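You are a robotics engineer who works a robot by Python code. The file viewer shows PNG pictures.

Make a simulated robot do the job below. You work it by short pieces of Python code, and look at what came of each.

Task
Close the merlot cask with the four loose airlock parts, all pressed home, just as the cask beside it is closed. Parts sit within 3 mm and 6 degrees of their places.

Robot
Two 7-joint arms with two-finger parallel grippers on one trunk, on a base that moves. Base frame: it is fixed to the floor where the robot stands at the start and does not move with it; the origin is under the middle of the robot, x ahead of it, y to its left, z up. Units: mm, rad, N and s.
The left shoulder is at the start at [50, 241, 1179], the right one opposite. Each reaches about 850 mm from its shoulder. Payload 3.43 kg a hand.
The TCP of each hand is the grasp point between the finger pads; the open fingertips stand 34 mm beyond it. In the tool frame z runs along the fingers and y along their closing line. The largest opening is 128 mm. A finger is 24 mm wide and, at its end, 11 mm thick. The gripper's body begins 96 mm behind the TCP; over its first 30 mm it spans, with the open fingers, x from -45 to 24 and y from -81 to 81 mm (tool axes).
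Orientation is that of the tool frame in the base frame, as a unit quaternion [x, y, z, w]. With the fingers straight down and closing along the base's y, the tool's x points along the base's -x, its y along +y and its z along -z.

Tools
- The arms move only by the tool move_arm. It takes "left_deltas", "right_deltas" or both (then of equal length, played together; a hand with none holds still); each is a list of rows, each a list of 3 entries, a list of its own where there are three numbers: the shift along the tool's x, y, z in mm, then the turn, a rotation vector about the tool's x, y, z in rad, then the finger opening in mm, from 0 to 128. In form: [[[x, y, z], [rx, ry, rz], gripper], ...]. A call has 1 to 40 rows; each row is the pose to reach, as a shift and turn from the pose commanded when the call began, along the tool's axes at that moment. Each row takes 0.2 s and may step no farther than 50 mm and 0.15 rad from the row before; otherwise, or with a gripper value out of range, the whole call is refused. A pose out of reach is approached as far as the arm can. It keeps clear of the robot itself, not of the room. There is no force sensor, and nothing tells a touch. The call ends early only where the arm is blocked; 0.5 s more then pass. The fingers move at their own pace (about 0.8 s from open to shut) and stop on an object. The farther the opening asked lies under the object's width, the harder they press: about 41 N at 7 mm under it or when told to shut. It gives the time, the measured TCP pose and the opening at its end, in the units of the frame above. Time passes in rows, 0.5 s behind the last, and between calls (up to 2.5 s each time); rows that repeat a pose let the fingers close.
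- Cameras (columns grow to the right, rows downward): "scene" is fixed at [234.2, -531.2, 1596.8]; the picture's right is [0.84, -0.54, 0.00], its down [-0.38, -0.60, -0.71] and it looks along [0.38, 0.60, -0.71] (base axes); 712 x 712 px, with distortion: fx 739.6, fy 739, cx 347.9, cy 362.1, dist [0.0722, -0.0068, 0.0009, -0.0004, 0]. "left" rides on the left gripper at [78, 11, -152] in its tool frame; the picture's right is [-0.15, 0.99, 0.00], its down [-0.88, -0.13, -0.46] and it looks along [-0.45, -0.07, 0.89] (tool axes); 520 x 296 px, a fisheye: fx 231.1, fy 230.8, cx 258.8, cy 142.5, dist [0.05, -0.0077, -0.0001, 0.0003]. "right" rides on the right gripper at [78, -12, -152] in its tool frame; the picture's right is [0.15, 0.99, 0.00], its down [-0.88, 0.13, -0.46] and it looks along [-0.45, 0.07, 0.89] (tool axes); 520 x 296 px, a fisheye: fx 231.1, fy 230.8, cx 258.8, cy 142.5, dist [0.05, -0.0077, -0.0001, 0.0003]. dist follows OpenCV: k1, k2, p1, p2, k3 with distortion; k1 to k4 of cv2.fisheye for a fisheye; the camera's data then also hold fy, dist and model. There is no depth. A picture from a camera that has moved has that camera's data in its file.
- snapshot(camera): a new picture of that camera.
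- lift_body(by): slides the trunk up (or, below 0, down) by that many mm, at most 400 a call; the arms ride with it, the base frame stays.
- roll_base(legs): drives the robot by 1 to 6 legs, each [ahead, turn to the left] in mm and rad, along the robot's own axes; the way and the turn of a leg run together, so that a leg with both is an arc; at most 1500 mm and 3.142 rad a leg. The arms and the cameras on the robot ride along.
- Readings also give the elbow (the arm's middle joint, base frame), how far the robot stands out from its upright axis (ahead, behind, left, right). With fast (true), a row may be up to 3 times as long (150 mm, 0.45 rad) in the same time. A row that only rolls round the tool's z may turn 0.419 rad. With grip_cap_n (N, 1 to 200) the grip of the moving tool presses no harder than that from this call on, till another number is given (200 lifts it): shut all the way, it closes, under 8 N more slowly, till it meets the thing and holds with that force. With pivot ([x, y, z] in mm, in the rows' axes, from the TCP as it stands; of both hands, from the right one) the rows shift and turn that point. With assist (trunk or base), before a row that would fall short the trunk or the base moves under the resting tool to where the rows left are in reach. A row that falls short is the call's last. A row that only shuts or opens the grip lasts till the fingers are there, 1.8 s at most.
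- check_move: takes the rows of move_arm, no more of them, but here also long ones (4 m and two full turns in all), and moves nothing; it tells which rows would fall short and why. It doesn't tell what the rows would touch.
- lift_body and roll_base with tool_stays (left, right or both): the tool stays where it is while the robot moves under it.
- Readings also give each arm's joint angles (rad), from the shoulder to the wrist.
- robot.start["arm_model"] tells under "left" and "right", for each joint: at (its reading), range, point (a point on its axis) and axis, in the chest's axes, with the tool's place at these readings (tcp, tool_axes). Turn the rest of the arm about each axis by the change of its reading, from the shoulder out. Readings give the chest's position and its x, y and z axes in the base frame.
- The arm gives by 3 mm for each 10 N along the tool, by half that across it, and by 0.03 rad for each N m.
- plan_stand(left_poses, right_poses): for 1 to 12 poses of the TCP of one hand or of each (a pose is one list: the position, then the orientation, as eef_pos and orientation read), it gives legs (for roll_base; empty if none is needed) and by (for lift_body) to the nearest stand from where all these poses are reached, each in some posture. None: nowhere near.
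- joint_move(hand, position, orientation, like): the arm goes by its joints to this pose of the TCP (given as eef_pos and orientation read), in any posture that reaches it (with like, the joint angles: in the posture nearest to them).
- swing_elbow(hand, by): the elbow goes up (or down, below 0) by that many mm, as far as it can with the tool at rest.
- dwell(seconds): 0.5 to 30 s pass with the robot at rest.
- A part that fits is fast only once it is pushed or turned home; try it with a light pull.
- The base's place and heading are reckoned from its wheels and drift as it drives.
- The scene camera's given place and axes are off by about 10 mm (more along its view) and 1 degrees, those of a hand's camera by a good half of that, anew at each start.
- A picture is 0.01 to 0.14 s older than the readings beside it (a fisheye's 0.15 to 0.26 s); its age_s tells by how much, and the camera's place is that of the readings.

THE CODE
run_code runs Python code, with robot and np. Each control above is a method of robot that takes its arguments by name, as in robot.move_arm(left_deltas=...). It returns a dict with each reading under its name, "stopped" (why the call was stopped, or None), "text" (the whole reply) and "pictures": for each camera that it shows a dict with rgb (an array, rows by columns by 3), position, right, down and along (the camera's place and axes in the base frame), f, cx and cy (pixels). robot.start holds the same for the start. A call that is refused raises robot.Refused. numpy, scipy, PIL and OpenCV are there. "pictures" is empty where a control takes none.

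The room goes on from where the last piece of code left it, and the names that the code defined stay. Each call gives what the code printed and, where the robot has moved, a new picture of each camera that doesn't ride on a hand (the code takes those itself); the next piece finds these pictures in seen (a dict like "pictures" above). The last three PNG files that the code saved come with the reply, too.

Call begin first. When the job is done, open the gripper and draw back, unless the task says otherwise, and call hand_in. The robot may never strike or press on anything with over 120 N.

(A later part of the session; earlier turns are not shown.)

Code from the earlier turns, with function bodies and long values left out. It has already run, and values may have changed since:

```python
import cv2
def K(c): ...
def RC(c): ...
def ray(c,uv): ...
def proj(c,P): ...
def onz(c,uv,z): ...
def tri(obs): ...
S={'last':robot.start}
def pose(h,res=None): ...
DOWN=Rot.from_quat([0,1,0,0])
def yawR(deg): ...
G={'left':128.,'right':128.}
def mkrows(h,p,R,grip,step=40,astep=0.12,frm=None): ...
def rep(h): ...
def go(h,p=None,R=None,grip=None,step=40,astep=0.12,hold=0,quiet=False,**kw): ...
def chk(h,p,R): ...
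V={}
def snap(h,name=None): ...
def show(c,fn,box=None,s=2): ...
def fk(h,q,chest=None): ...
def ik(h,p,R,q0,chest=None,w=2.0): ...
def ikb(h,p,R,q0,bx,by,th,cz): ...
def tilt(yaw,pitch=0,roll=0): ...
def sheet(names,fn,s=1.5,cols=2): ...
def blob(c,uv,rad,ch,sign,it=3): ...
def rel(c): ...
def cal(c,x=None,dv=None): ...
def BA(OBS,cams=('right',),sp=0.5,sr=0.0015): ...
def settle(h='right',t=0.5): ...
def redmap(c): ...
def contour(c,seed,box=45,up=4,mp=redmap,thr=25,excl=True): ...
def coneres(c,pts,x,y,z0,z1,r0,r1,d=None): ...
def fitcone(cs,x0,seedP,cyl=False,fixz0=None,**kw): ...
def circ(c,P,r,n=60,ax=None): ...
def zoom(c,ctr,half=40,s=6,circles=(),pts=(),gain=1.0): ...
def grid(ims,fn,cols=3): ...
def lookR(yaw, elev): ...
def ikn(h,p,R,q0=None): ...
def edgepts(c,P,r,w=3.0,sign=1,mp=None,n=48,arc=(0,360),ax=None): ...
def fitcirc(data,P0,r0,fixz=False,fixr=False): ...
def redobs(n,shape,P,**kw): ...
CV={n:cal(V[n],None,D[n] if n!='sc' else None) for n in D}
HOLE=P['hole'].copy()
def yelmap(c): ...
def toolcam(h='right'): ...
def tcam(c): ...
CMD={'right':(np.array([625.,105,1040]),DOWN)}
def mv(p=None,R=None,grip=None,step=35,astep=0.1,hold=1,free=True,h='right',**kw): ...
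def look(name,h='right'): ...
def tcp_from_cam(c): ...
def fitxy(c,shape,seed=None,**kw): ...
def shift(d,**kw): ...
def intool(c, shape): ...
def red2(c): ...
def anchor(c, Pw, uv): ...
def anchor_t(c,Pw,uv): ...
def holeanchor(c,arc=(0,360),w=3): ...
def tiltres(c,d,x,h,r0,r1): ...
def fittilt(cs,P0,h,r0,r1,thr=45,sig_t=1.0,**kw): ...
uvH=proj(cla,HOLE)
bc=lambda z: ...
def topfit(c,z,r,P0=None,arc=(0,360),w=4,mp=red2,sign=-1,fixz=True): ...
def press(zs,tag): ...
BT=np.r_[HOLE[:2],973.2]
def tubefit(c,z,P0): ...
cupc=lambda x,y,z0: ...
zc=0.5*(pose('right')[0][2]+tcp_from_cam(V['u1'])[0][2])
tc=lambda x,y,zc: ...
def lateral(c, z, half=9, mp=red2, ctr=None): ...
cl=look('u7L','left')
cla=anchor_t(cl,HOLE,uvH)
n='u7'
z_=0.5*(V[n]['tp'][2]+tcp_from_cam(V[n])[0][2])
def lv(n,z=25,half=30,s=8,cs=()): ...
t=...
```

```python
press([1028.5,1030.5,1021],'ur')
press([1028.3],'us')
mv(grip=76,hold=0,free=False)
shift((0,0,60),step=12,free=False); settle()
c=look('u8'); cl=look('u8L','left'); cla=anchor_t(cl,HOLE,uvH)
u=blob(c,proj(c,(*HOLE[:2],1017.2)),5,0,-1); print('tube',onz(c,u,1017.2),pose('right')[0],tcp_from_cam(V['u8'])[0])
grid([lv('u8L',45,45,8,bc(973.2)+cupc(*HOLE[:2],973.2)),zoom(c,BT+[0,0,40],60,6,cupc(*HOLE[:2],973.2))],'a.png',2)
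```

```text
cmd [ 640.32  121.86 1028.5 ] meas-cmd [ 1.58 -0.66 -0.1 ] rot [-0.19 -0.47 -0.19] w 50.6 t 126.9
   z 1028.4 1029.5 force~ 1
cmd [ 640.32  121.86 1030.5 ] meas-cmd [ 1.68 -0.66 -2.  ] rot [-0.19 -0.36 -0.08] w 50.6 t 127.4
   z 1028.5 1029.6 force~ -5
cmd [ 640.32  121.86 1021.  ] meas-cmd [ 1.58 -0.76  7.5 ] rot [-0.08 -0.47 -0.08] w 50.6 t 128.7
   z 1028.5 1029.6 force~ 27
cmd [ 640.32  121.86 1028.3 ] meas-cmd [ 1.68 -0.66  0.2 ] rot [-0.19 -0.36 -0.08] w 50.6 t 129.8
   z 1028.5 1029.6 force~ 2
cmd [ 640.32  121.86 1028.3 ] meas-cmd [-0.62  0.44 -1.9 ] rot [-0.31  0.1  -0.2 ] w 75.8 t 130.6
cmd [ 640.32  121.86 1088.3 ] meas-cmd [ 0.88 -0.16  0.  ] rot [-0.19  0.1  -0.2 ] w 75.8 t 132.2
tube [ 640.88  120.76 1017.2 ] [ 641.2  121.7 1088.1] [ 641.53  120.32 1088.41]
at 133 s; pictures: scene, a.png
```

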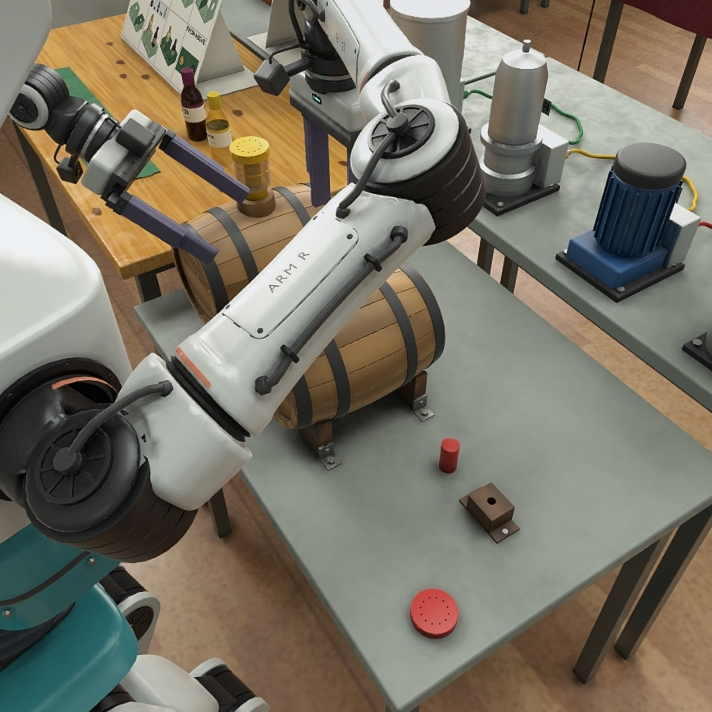

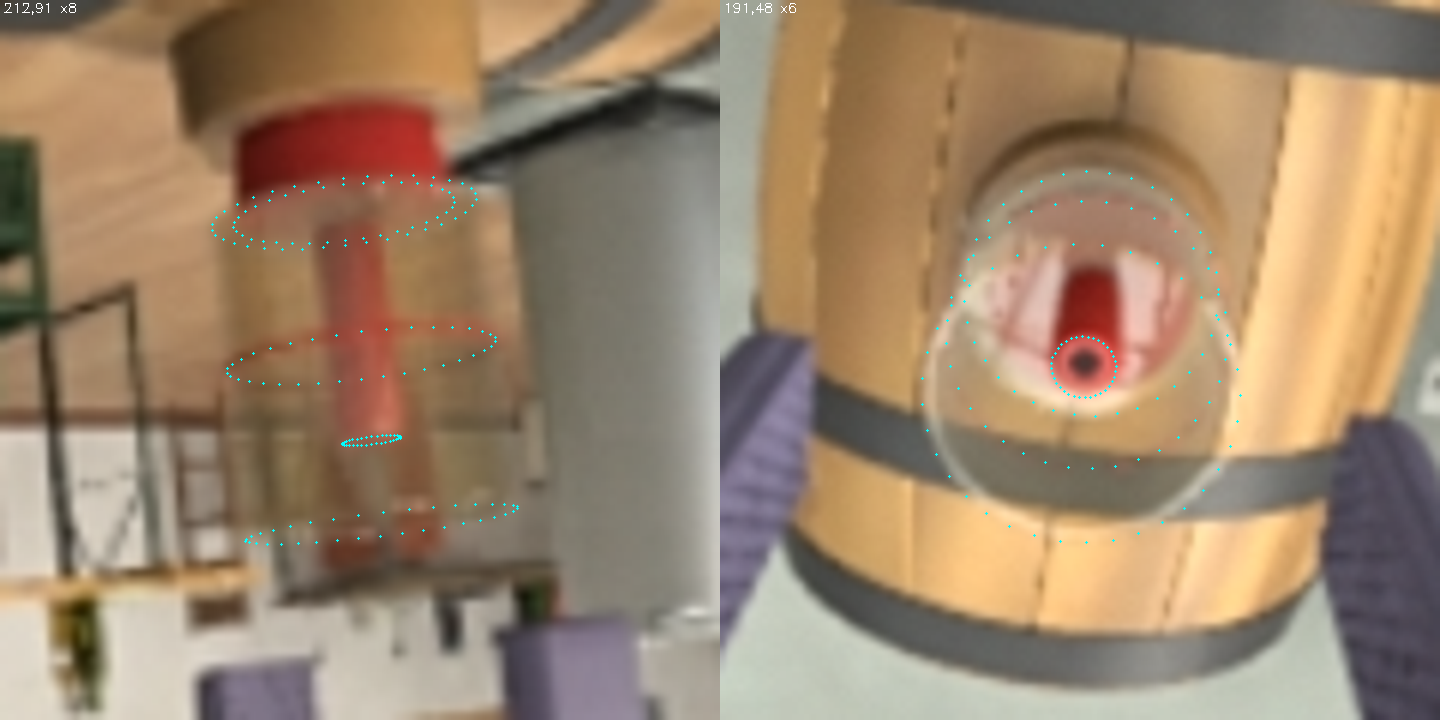

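```python
c=CV['c4']; d=ray(c,(797/2,165/2)); p=c['position']
for Rr in (95,100,105,110):
    ax=np.array([120.7,939-Rr]); dd=d[1:]/np.linalg.norm(d[1:]); w=ax-p[1:]
    print(Rr,abs(w[0]*dd[1]-w[1]*dd[0]))
mv((641,110,1110),DOWN)
mv((690,-100,1100),DOWN,grip=50,step=30)
mv((692.4,-85,900),DOWN,step=30)
mv((692.4,-75.6,840),DOWN,step=15); settle(); c=look('k0')
capm=np.array([692.4,-75.6,720,768.7,12.3,12.3])
print(fitxy(c,capm),intool('k0',capm),pose('right')[0],tcp_from_cam(V['k0'])[0])
show(c,'a.png')
```

```text
95 97.46999018805607
100 94.418019629985
105 91.36604907191392
110 88.31407851384284
cmd [ 641.  110. 1110.] meas-cmd [0.9 0.1 1.7] rot [-0.23  0.   -0.23] w 75.8 t 133.4
cmd [ 690. -100. 1100.] meas-cmd [ 1.1  0.7 -1.5] rot [-0.23  0.   -0.23] w 49.8 t 135.6
cmd [692.4 -85.  900. ] meas-cmd [-0.2 -0.7 -1.4] rot [-0.23  0.23  0.11] w 49.8 t 137.3
cmd [692.4 -75.6 840. ] meas-cmd [-2.  -0.3  0.9] rot [-0.11  0.11  0.11] w 49.8 t 138.8
(array([692.75, -75.14]), np.float64(0.4), 90) ((array([-1.07,  1.38]), np.float64(0.4), 90), np.float64(841.2373483678741)) [690.5 -75.9 841.3] [691.73 -76.35 841.17]
at 139 s; pictures: scene, a.png
```

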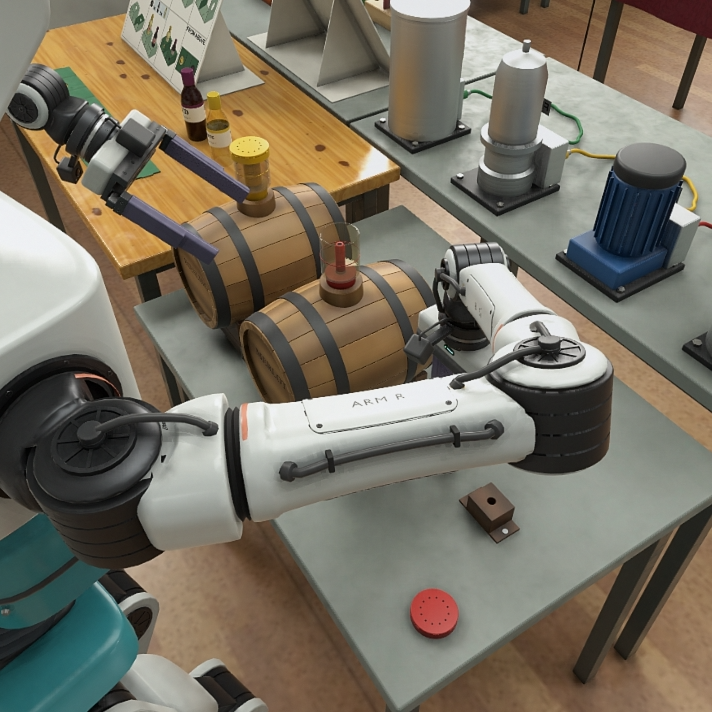

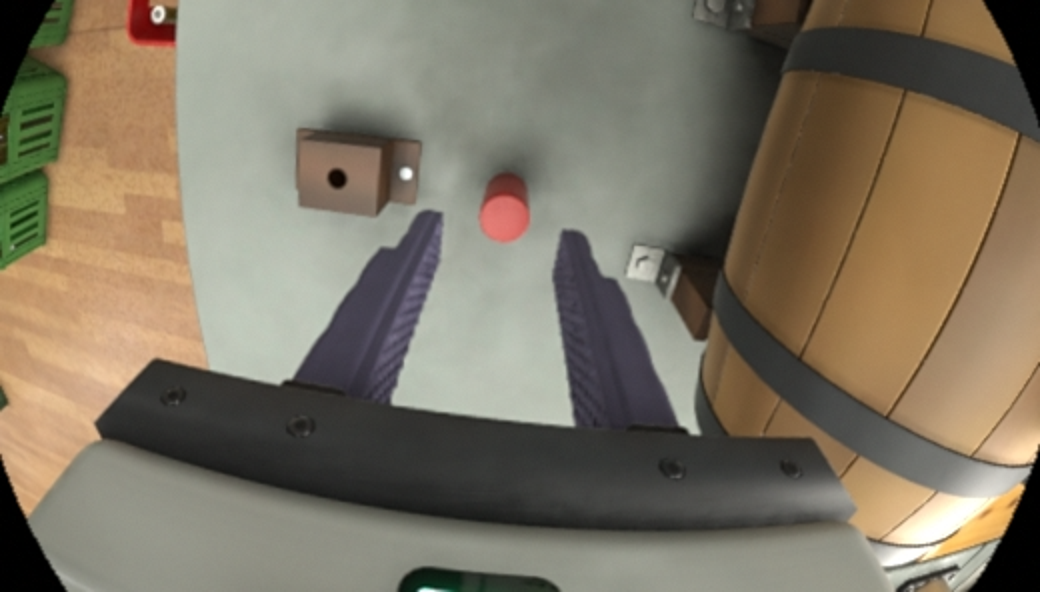

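```python
shift((0.8,1.2,-32),step=10,free=False); settle(); c=look('k1')
capf=fitcone([CV[n] for n in ['c0','c1','c2','c4','c5','c6','r2']]+[cal(V['k0']),c],capm,[692.4,-75.6,745],cyl=True)
capm[3]=capf[3]; capm[4]=capm[5]=capf[4]
print(fitxy(c,capm),intool('k1',capm),pose('right')[0],tcp_from_cam(V['k1'])[0])
xy=fitxy(c,capm)[0]
grid([zoom(c,(*xy,750),40,8,[((*xy,720),capm[4]),((*xy,capm[3]),capm[4])]),zoom(CV['sc'],(*xy,745),40,8,[((*xy,720),capm[4]),((*xy,capm[3]),capm[4])])],'a.png',2)
```

```text
cmd [692.6  -74.49 808.27] meas-cmd [ 1.1   1.39 -0.17] rot [-0.08  0.08  0.08] w 49.8 t 140.6
[692.51 -75.45 721.44 769.63  12.54  12.3 ] rms 0.31 8
(array([691.69, -76.1 ]), np.float64(0.1), 103) ((array([ 1.26, -0.91]), np.float64(0.1), 103), np.float64(807.7718031531136)) [693.6 -73.3 808. ] [692.99 -75.11 807.54]
at 141 s; pictures: scene, a.png
```

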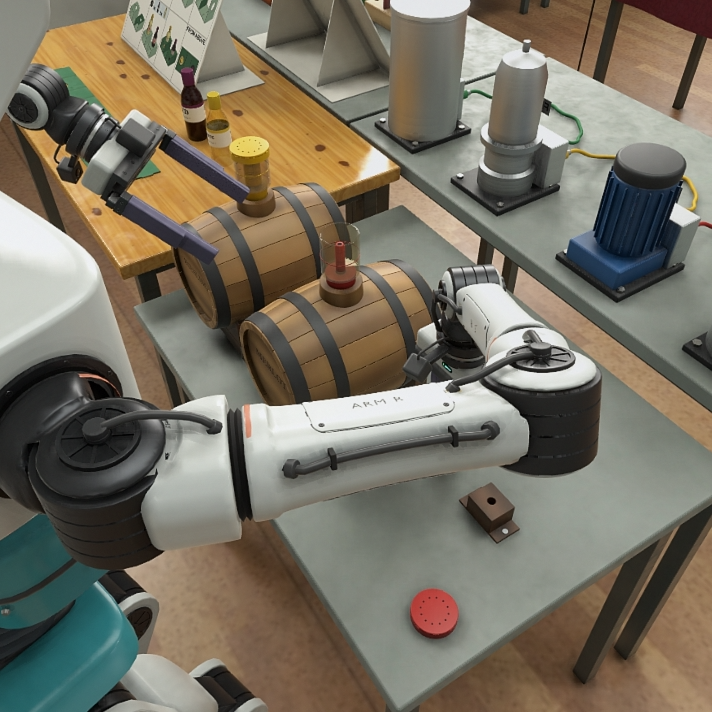

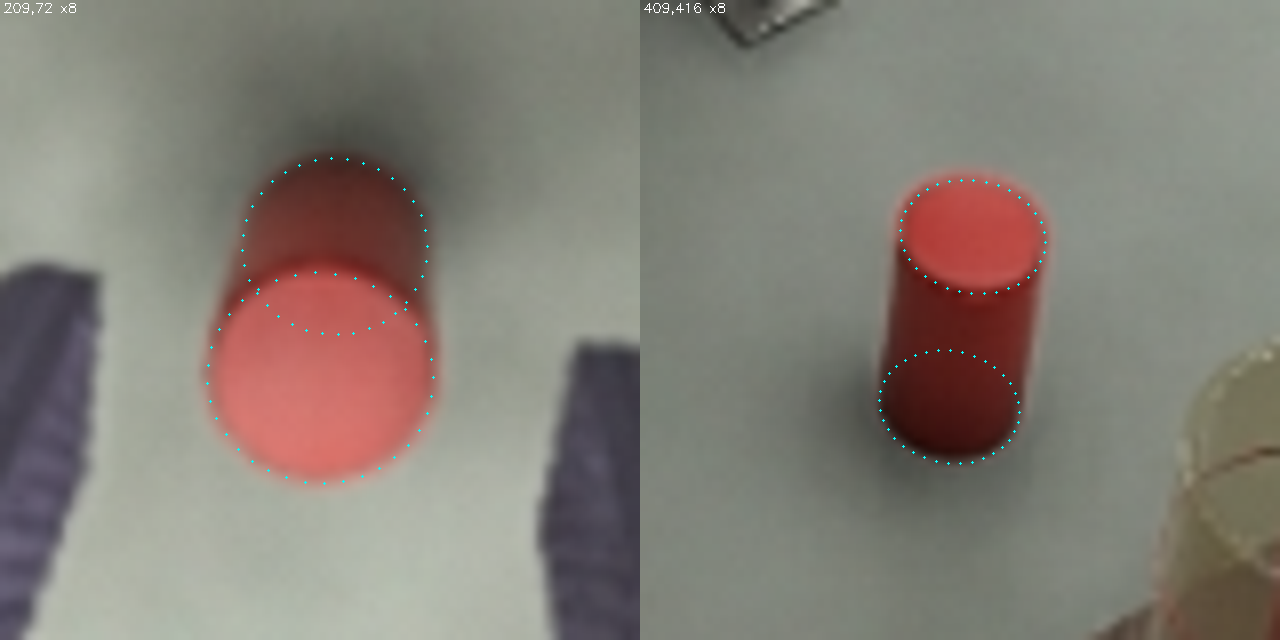

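```python
shift((-1.3,-1.0,-13.5),step=5,free=False); settle(); c=look('k2'); print(intool('k2',capm),pose('right')[0])
mv(grip=10,hold=0,free=False,grip_cap_n=20); settle(); c=look('k3'); r3=intool('k3',capm); print(r3,S['last']['right_gripper_width'])
zk=r3[1]
shift((0,0,40),step=10,free=False); settle(); c=look('k4')
shk=[0,0,zk-720,zk-capm[3],capm[4],capm[4]]
print(fitxy(tcam(c),shk),S['last']['right_gripper_width'])
grid([zoom(tcam(V[n]),(0,0,40),40,6,[((0,0,shk[2]),shk[4]),((0,0,shk[3]),shk[5])]) for n in ('k2','k3','k4')],'a.png')
```

```text
cmd [691.3  -75.49 794.77] meas-cmd [ 0.6  -0.11  0.73] rot [-0.19  0.08  0.08] w 49.8 t 142.1
((array([-0.41,  0.51]), np.float64(0.14), 112), np.float64(795.3440119888721)) [691.7 -75.3 795.7]
cmd [691.3  -75.49 794.77] meas-cmd [0.5  0.09 1.13] rot [-0.08  0.08  0.08] w 25.1 t 144.2
((array([-0.27, -0.45]), np.float64(0.2), 79), np.float64(795.5525824759156)) 25.1
cmd [691.3  -75.49 834.77] meas-cmd [1.1  0.19 1.03] rot [-0.08 -0.26  0.08] w 25.1 t 145.9
(array([-0.03, -0.44]), np.float64(0.17), 78) 25.1
at 146 s; pictures: scene, a.png
```

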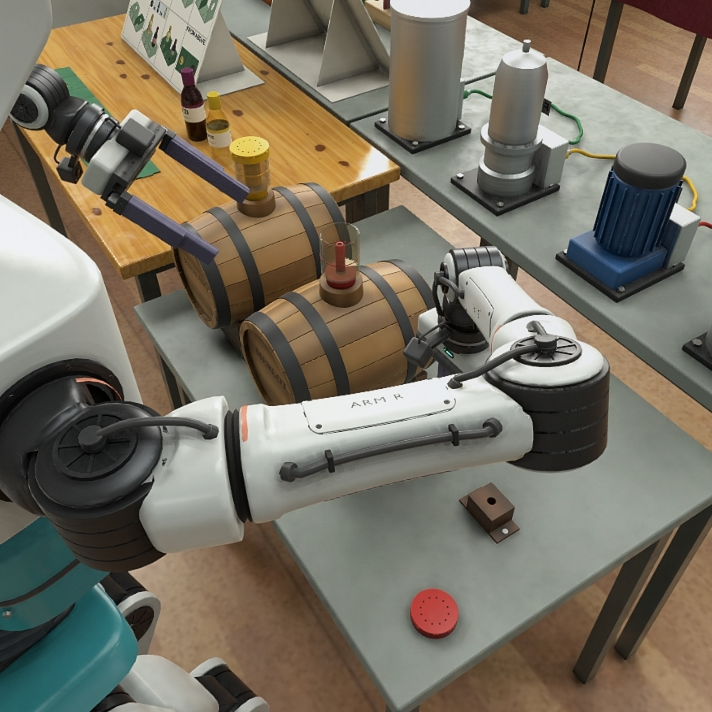

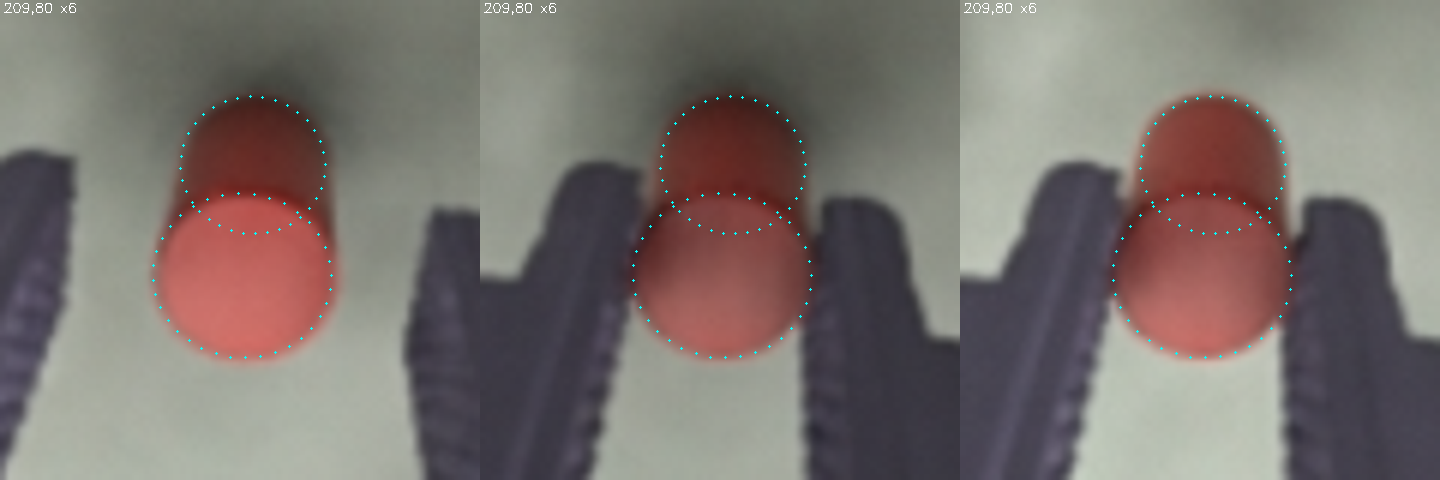

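```python
mv((688,-95,1135),DOWN,step=25)
mv((641.6,120.9,1135),DOWN,step=25)
mv((641.6,120.9,1116),DOWN,step=8); settle()
c=look('k5'); cl=look('k5L','left'); cla=anchor_t(cl,HOLE,uvH)
z_=0.5*(V['k5']['tp'][2]+tcp_from_cam(V['k5'])[0][2]); print(V['k5']['tp'],tcp_from_cam(V['k5'])[0],S['last']['right_gripper_width'])
print('cap',[lateral(cla,z,19)[:2] for z in (1046,1055,1065)],'tube',[lateral(cla,z,11)[:2] for z in (985,995,1008)])
t=tcam(c)
grid([lv('k5L',75,50,7,cupc(*HOLE[:2],973.2)+[((*HOLE[:2],z_-75.5),12.5),((*HOLE[:2],z_-26),12.5)]),zoom(t,(0,0,80),50,7,[((0,-0.3,shk[2]),shk[4]),((0,-0.3,shk[3]),shk[5]),((0,-0.3,z_-1032),25.3),((0,-0.3,z_-1016.5),5.5),((0,-0.3,z_-957.2),29)])],'a.png',2)
```

```text
cmd [ 688.  -95. 1135.] meas-cmd [ 0.7 -0.4 -0.7] rot [ 0.   -0.11  0.  ] w 25.1 t 149.3
cmd [ 641.6  120.9 1135. ] meas-cmd [-0.8 -2.1  2.4] rot [ 0.23 -0.23  0.  ] w 25.1 t 151.7
cmd [ 641.6  120.9 1116. ] meas-cmd [-0.2 -0.2 -1. ] rot [ 0.11 -0.11  0.11] w 25.1 t 152.6
[ 641.5  120.7 1115.2] [ 641.74  121.46 1115.25] 25.1
cap [(np.float64(1.04), np.float64(24.1)), (np.float64(0.76), np.float64(23.9)), (np.float64(0.57), np.float64(23.9))] tube [(np.float64(0.99), np.float64(11.4)), (np.float64(0.55), np.float64(13.2)), (np.float64(0.72), np.float64(12.2))]
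at 153 s; pictures: scene, a.png
```

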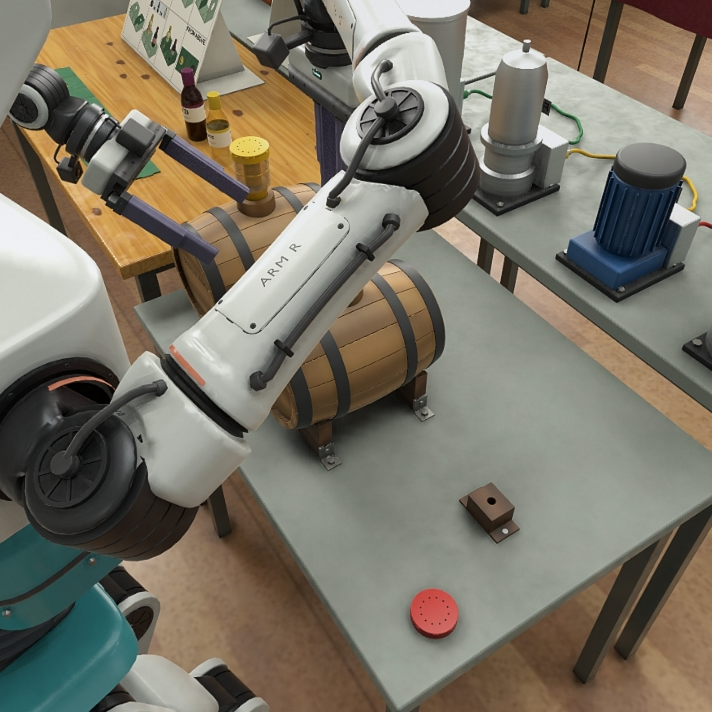

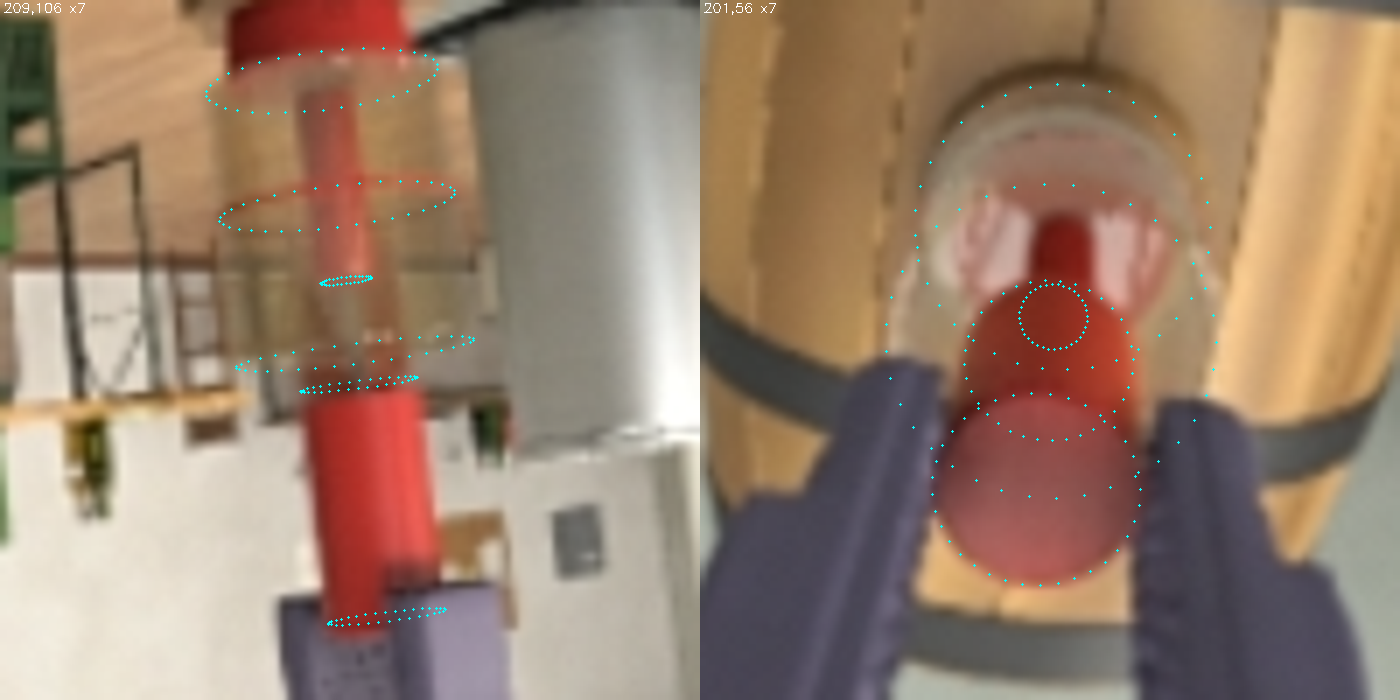

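```python
shift((0,0.2,-22),step=5,free=False); settle(); c=look('k6'); cl=look('k6L','left')
shift((0,0,-24),step=4,free=False); settle(); c=look('k7'); cl=look('k7L','left')
print(V['k7']['tp'],tcp_from_cam(V['k7'])[0])
z_=0.5*(V['k7']['tp'][2]+tcp_from_cam(V['k7'])[0][2]); t=tcam(c)
grid([lv('k6L',60,40,6,[((*HOLE[:2],1032),25.3)]),lv('k7L',60,40,6,[((*HOLE[:2],1032),25.3)]),zoom(t,(0,0,50),48,5,[((0,-0.3,shk[2]),shk[4]),((0,-0.3,shk[3]),shk[5]),((0,-0.3,z_-1032),25.3)])],'a.png',3)
```

```text
cmd [ 641.54  121.04 1093.7 ] meas-cmd [ 0.56 -0.84 -0.9 ] rot [ 0.08 -0.08 -0.03] w 25.1 t 154.4
cmd [ 641.54  121.04 1069.7 ] meas-cmd [-0.04 -0.14 -0.6 ] rot [ 0.08 -0.19  0.08] w 25.0 t 156.5
[ 641.6  120.7 1069.3] [ 642.55  120.83 1069.97]
at 157 s; pictures: scene, a.png
```

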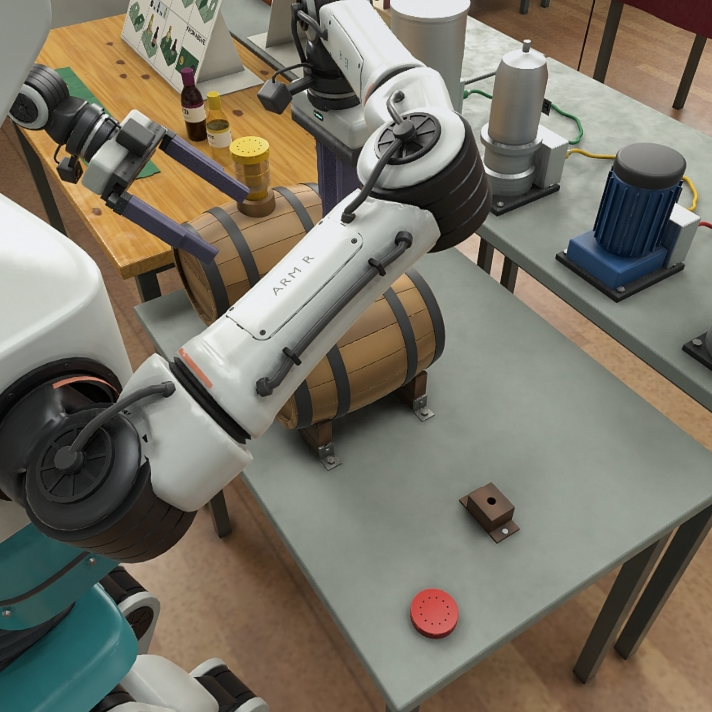

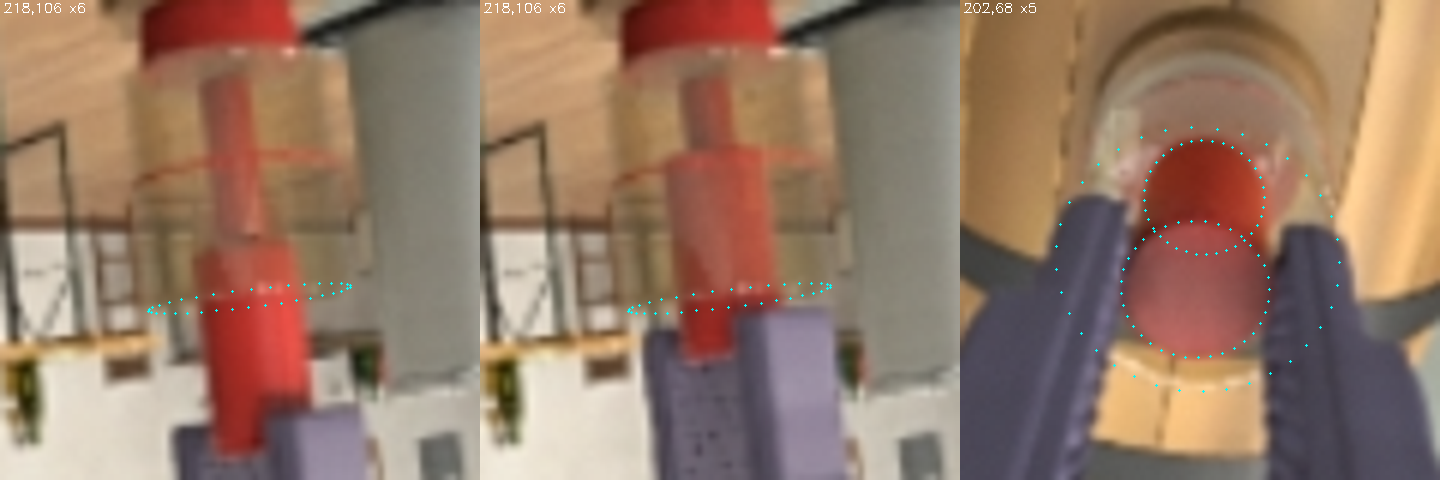

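```python
shift((-0.3,0,-3),step=2,free=False); settle(); snap('left','k8L')
res=robot.move_arm(right_deltas=[[[0,0,0],[0,0,0],g] for g in (18,22,25,28,31,31,31)]); S['last']=res; G['right']=31
settle(t=1.0); c=look('k9'); snap('left','k9L'); print(S['last']['right_gripper_width'])
shift((0,0,15),step=5,free=False); mv(grip=64,hold=0,free=False); settle(); c=look('k10'); cl=look('k10L','left'); cla=anchor_t(cl,HOLE,uvH)
print('cap',[lateral(cla,z,19)[:2] for z in (982,990,1008,1014)])
capc=lambda z:[((*HOLE[:2],z),12.5),((*HOLE[:2],z+48),12.5)]
grid([lv('k8L',55,40,6),lv('k9L',55,40,6),lv('k10L',55,40,6,capc(975)),zoom(c,BT+[0,0,40],48,5,[((*HOLE[:2],1032),25.3)]+capc(975))],'a.png',2)
```

```text
cmd [ 641.24  121.04 1066.7 ] meas-cmd [ 0.16 -0.74  0.6 ] rot [ 0.08 -0.08  0.08] w 25.0 t 157.7
30.8
cmd [ 641.24  121.04 1081.7 ] meas-cmd [ 1.46 -0.84  0.5 ] rot [-0.03 -0.08  0.08] w 30.8 t 162.1
cmd [ 641.24  121.04 1081.7 ] meas-cmd [ 1.46 -0.74  0.5 ] rot [-0.03 -0.08  0.08] w 63.8 t 163.1
cap [(np.float64(1.04), np.float64(23.0)), (np.float64(1.42), np.float64(22.2)), (np.float64(1.24), np.float64(23.0)), (np.float64(1.04), np.float64(23.4))]
at 164 s; pictures: scene, a.png
```

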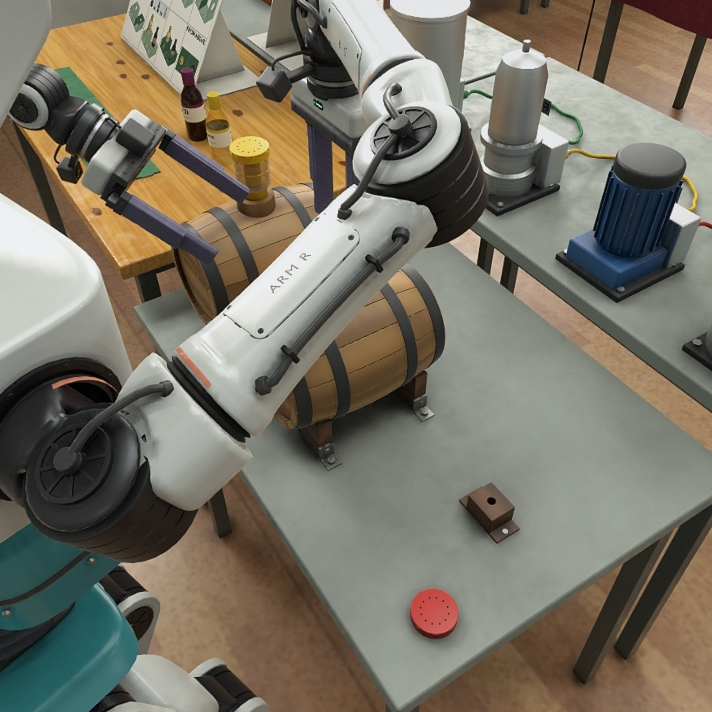

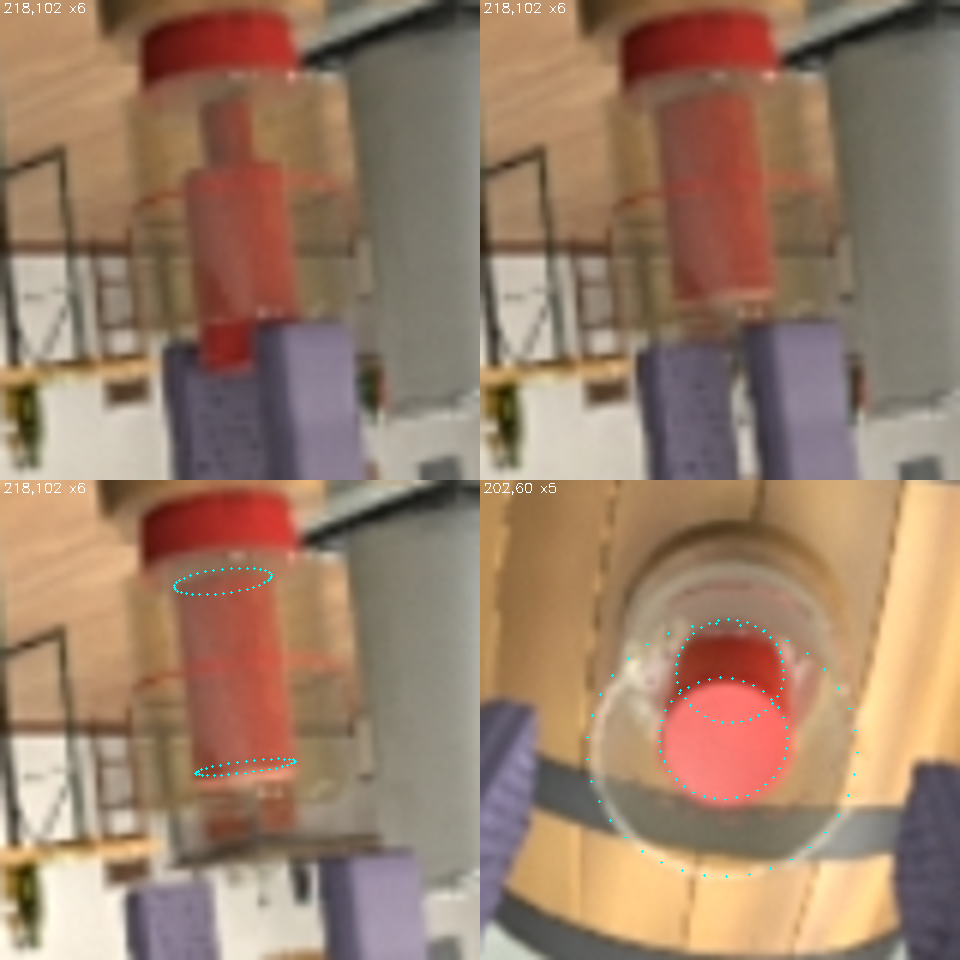

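```python
def rectify(c,ctr,z0=945,z1=1050,half=40,s=7):
    v=np.r_[np.array(ctr)-c['position'][:2],0]; v/=np.linalg.norm(v); n=np.array([v[1],-v[0],0])
    ss=np.arange(-half,half,1/s); zz=np.arange(z1,z0,-1/s)
    Pp=np.r_[ctr,0]+ss[None,:,None]*n+zz[:,None,None]*np.array([0,0,1.])
    uv=proj(c,Pp.reshape(-1,3)).reshape(len(zz),len(ss),2).astype(np.float32)
    im=cv2.remap(c['rgb'],uv[...,0],uv[...,1],cv2.INTER_CUBIC)
    for z in range(int(z0/5+1)*5,int(z1),5):
        y=int((z1-z)*s); cv2.line(im,(0,y),(25 if z%10==0 else 12,y),(0,255,255),1)
        if z%10==0: cv2.putText(im,str(z),(27,y+4),cv2.FONT_HERSHEY_SIMPLEX,0.4,(0,255,255),1)
    return im
REF=np.array([648.5,372.3])
print(CV['l6']['position'],np.linalg.norm(CV['l6']['position'][:2]-REF),cla['position'],np.linalg.norm(cla['position'][:2]-HOLE[:2]))
grid([rectify(cla,HOLE[:2]),rectify(CV['l6'],REF),rectify(cla,REF)],'a.png',3)
```

```text
[ 359.3   430.36 1051.31] 294.97525291145394 [ 415.11  378.67 1062.18] 343.33511944316217
at 164 s; pictures: a.png
```

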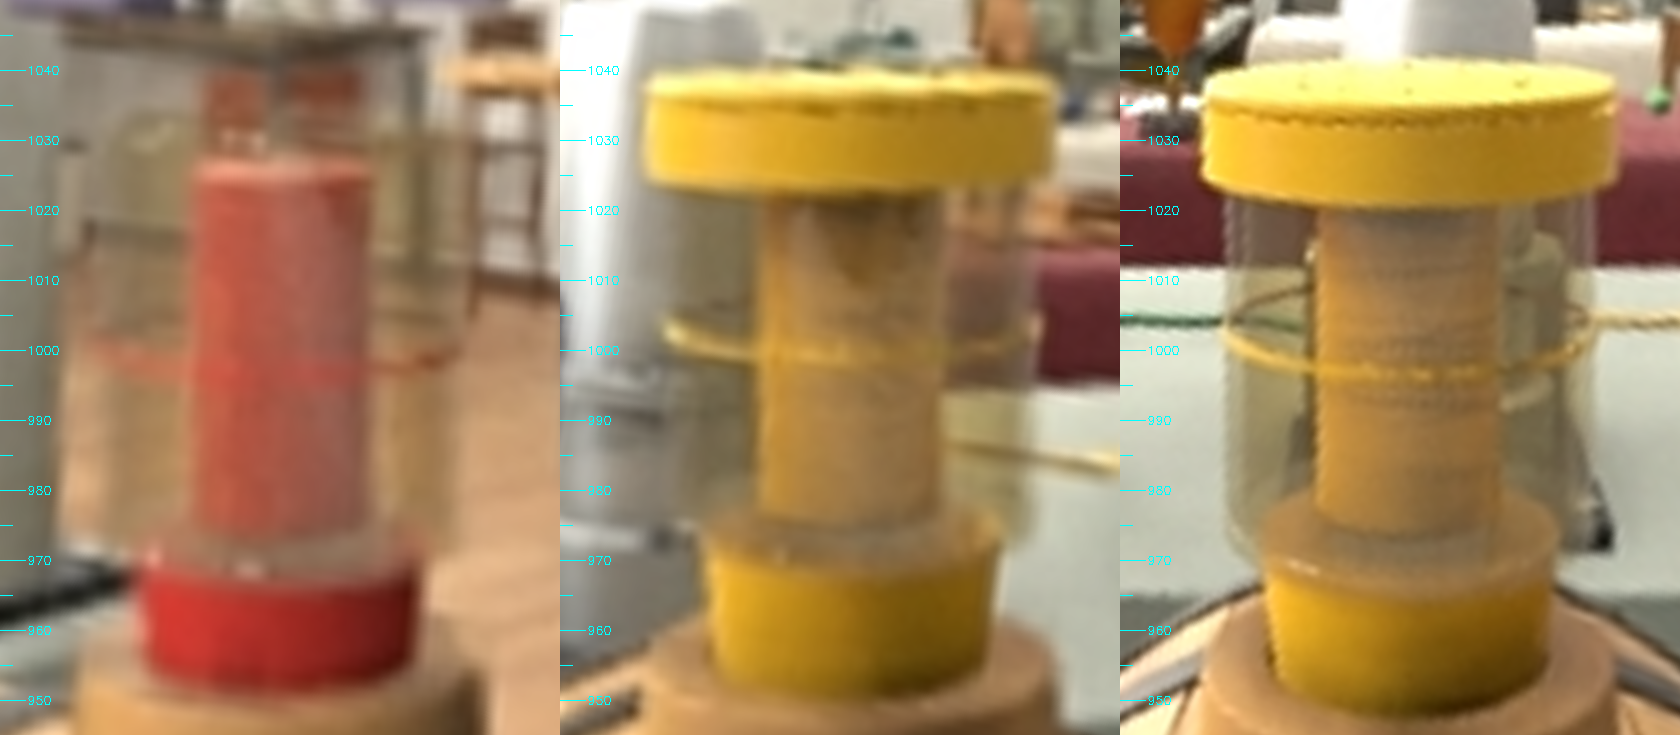

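```python
mv(grip=2,hold=0,free=False); settle()
shift((-0.3,0.3,-13),step=4,free=False); settle(); c=look('k11'); snap('left','k11L'); print(pose('right')[0],tcp_from_cam(V['k11'])[0],S['last']['right_gripper_width'])
grid([rectify(anchor_t(cal(V['k11L']),HOLE,uvH),HOLE[:2],960,1060),zoom(c,BT+[0,0,55],(40,50),7,[((*HOLE[:2],1032),25.3)])],'a.png',2)
```

```text
cmd [ 641.24  121.04 1081.7 ] meas-cmd [ 1.46 -0.84  0.5 ] rot [-0.03 -0.08  0.08] w 0.0 t 166.6
cmd [ 640.94  121.34 1068.7 ] meas-cmd [ 0.46  1.76 -0.5 ] rot [-0.03 -0.08 -0.03] w 0.0 t 168.2
[ 641.2  123.1 1068.3] [ 641.94  121.7  1069.34] 0.0
at 169 s; pictures: scene, a.png
```

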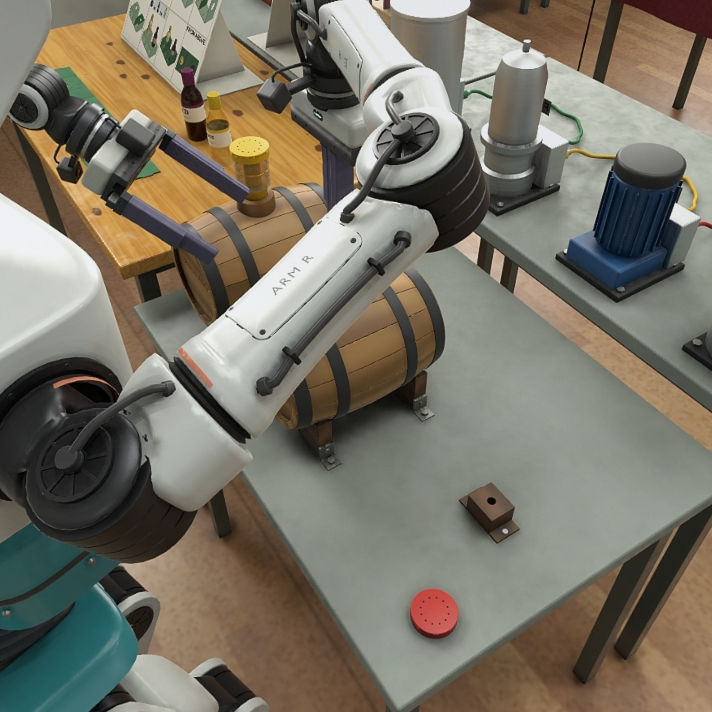

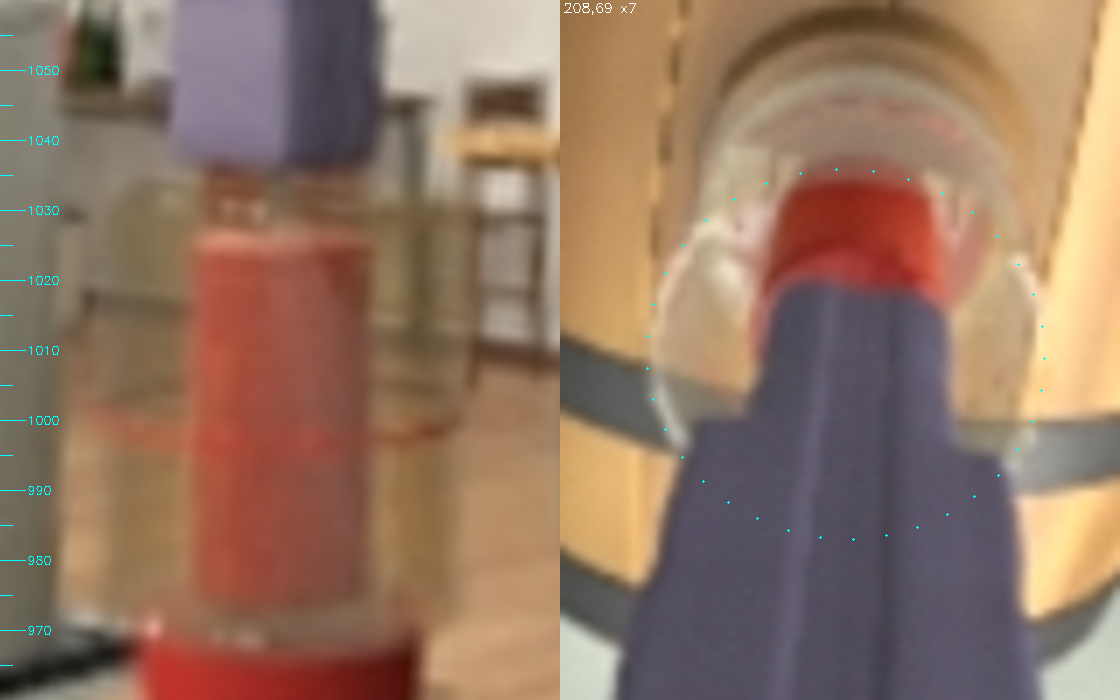

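```python
shift((0,-0.8,-5),step=2,free=False)
press([1058.5,1055],'kp')
press([1062],'kq')
shift((0,0,22),step=5,free=False); mv(grip=80,hold=0,free=False); settle(); c=look('k12'); cl=look('k12L','left'); cla=anchor_t(cl,HOLE,uvH)
print('cap',[lateral(cla,z,19)[:2] for z in (982,990,1008,1014)])
print('cap top',topfit(c,1026,12.5,w=3),'rim',topfit(c,1032,24.8,w=3,mp=None,sign=0))
grid([rectify(anchor_t(cal(V['kp1L']),HOLE,uvH),HOLE[:2],960,1060),rectify(cla,HOLE[:2],960,1060),zoom(c,BT+[0,0,45],(40,50),7,[((*HOLE[:2],1032),25.3),((*HOLE[:2],1026),12.5)])],'a.png',3)
```

```text
cmd [ 640.94  120.54 1063.7 ] meas-cmd [ 1.26 -0.64  0.4 ] rot [-0.03 -0.08  0.08] w 0.0 t 169.6
cmd [ 640.94  120.54 1058.5 ] meas-cmd [ 0.66 -0.14  1.2 ] rot [-0.03 -0.08 -0.03] w 0.0 t 170.5
   z 1059.7 1058.9 force~ 3
cmd [ 640.94  120.54 1055.  ] meas-cmd [ 0.56 -0.14  4.5 ] rot [ 0.19 -0.31 -0.03] w 0.0 t 171.2
   z 1059.5 1057.4 force~ 12
cmd [ 640.94  120.54 1062.  ] meas-cmd [-0.04  0.16 -0.1 ] rot [-0.03  0.03 -0.03] w 0.0 t 172.4
   z 1061.9 1062.6 force~ 1
cmd [ 640.94  120.54 1084.  ] meas-cmd [-0.44  0.16  1.  ] rot [ 0.08  0.03 -0.03] w 0.0 t 173.8
cmd [ 640.94  120.54 1084.  ] meas-cmd [-0.44  0.26  0.7 ] rot [ 0.08  0.03 -0.03] w 79.5 t 175.0
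cap [(np.float64(1.33), np.float64(22.4)), (np.float64(1.04), np.float64(23.0)), (np.float64(0.95), np.float64(23.6)), (np.float64(1.14), np.float64(23.2))]
cap top (array([ 640.44,  120.99, 1026.  ]), np.float64(0.30472791724279463)) rim (array([ 640.71,  120.3 , 1032.  ]), np.float64(0.4484736610347107))
at 176 s; pictures: scene, a.png
```

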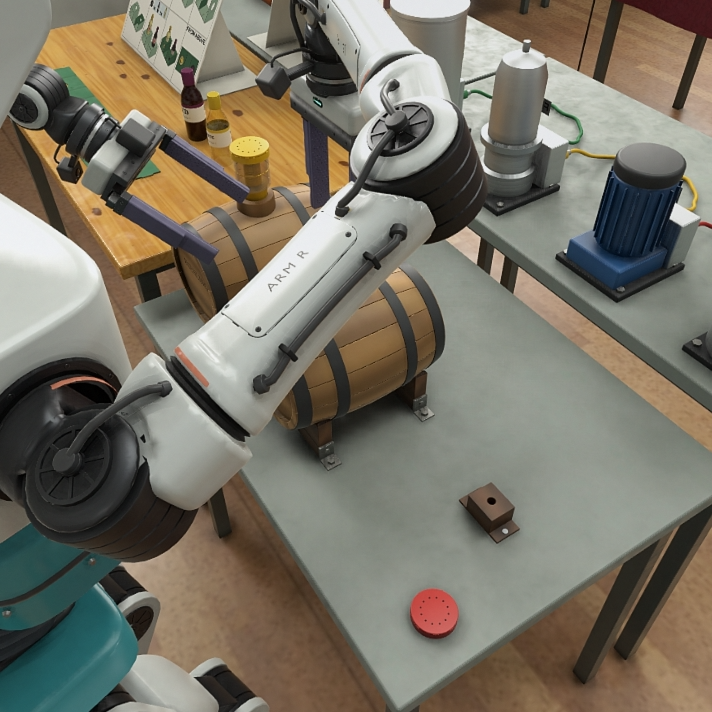

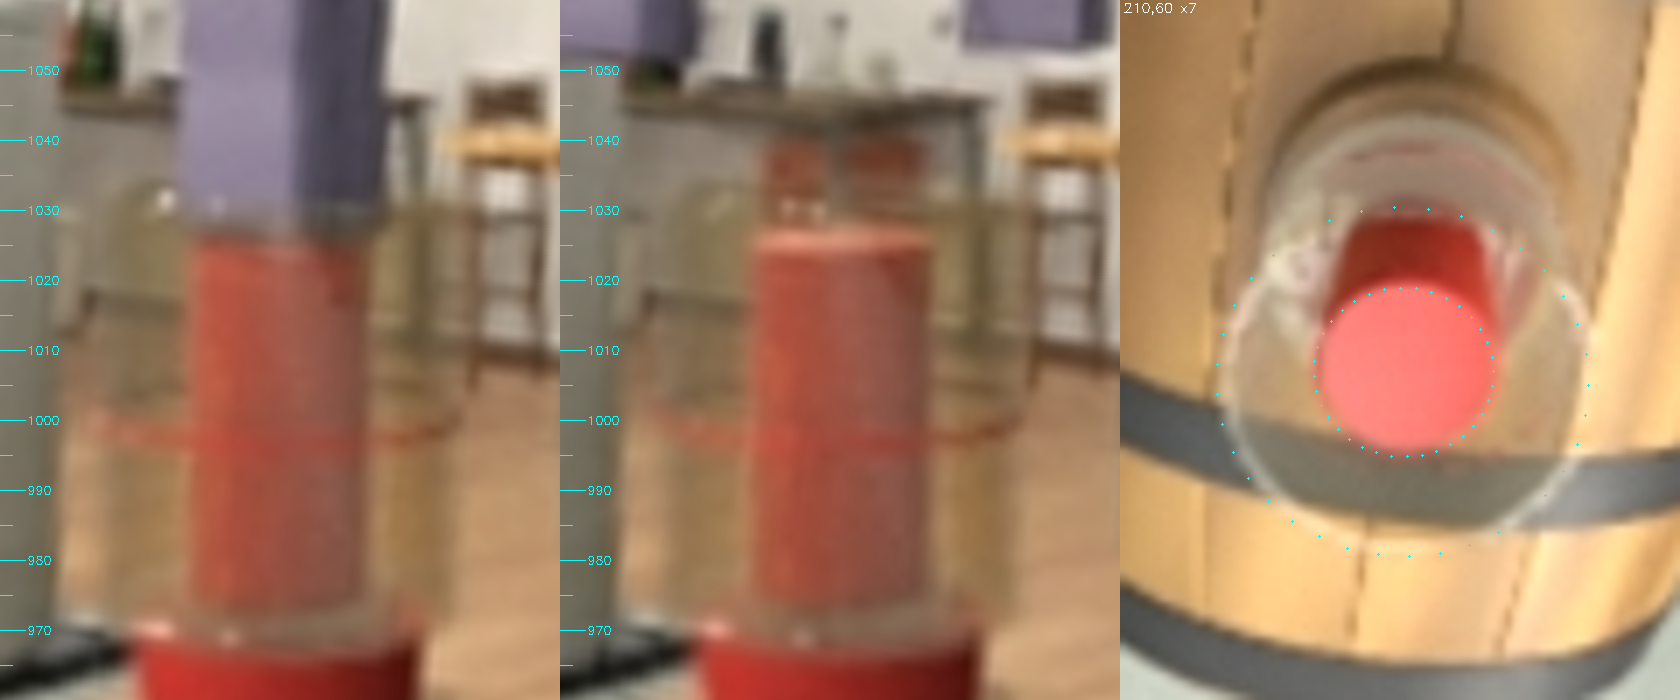

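```python
mv((641,110,1115),DOWN,grip=84)
mv((600,-200,1090),DOWN,step=30)
mv((536,-240.5,810),DOWN,step=30); settle(); c=look('d0')
lidm=np.array([536,-240.5,720,732.5,29,29])
print(fitxy(c,lidm),intool('d0',lidm),pose('right')[0],tcp_from_cam(V['d0'])[0])
lidf=fitcone([CV[n] for n in ['c0','c2','c3','c4','c7','c6','l5','l6','l7','sc']]+[c],lidm,[536,-240.5,728],cyl=True)
show(c,'a.png')
```

```text
cmd [ 641.  110. 1115.] meas-cmd [0.1 0.8 0.9] rot [0.11 0.   0.  ] w 83.4 t 176.5
cmd [ 600. -200. 1090.] meas-cmd [0.7 1.4 0.3] rot [0.11 0.   0.  ] w 83.4 t 179.3
cmd [ 536.  -240.5  810. ] meas-cmd [-1.9 -2.  -2.3] rot [0. 0. 0.] w 83.4 t 181.7
(array([ 536.26, -239.52]), np.float64(0.37), 159) ((array([-1.25,  2.83]), np.float64(0.38), 159), np.float64(807.6899525214734)) [ 534.1 -242.4  807.7] [ 534.97 -242.46  807.68]
[ 535.99 -240.3   722.4   732.92   28.81   29.  ] rms 0.27 11
at 182 s; pictures: scene, a.png
```

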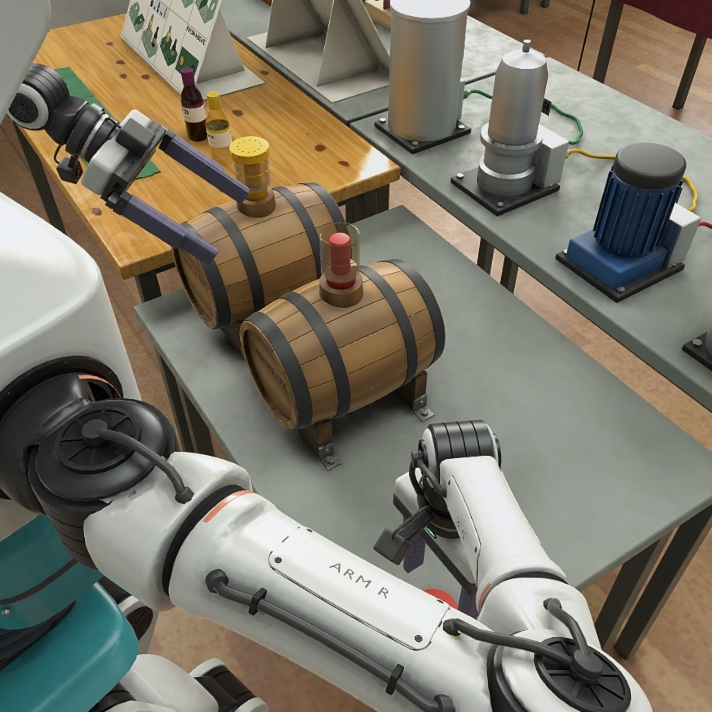

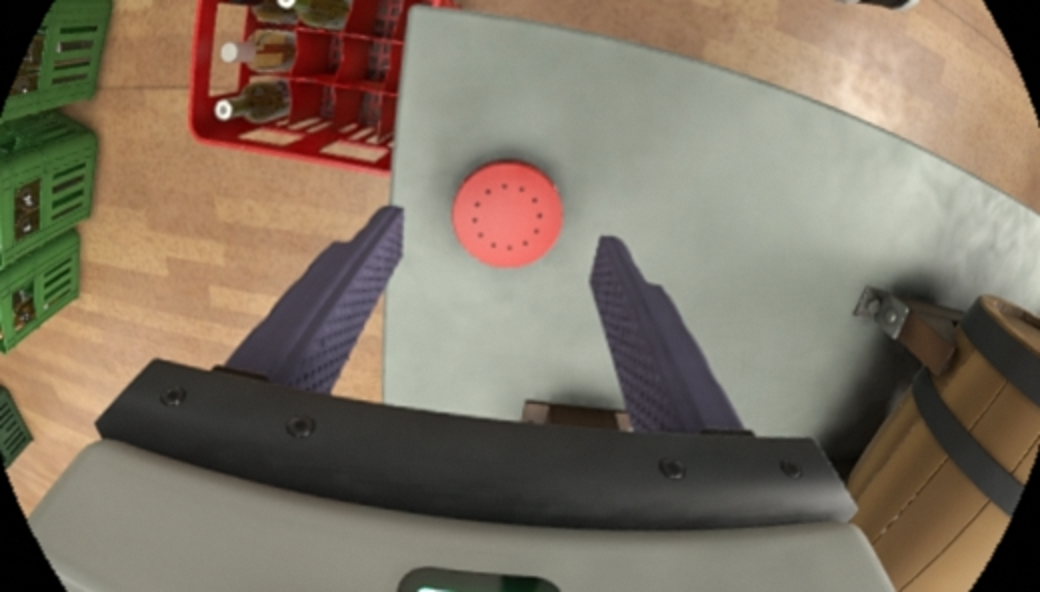

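```python
lidm=np.array([536,-240.3,721,733,28.8,28.8])
CMD['right']=(np.array([534.7,-242.8,808]),CMD['right'][1])
mv((536,-240.2,772),DOWN,step=10,free=False); settle(); c=look('d1'); r_=intool('d1',lidm); print(r_,pose('right')[0],tcp_from_cam(V['d1'])[0])
e=r_[0][0]
shift((-e[0],e[1],757-r_[1]),step=4,free=False); settle(); c=look('d2'); r_=intool('d2',lidm); print(r_,pose('right')[0],tcp_from_cam(V['d2'])[0])
zl=r_[1]
grid([zoom(tcam(c),(0,0,30),70,6,[((0,0,zl-733),28.8),((0,0,zl-721),28.8)])],'a.png',1)
```

```text
cmd [ 536.  -240.2  772. ] meas-cmd [1.1 1.3 2. ] rot [0. 0. 0.] w 83.4 t 183.4
((array([ 0.34, -1.49]), np.float64(0.19), 182), np.float64(774.3985862040538)) [ 537.  -239.   774.4] [ 537.12 -238.38  774.4 ]
cmd [ 535.66 -241.69  754.6 ] meas-cmd [1.44 0.79 1.2 ] rot [0.   0.11 0.  ] w 83.4 t 185.2
((array([ 0.84, -0.06]), np.float64(0.32), 196), np.float64(756.2141314188142)) [ 537.3 -240.9  756.1] [ 537.6  -241.35  756.33]
at 186 s; pictures: scene, a.png
```

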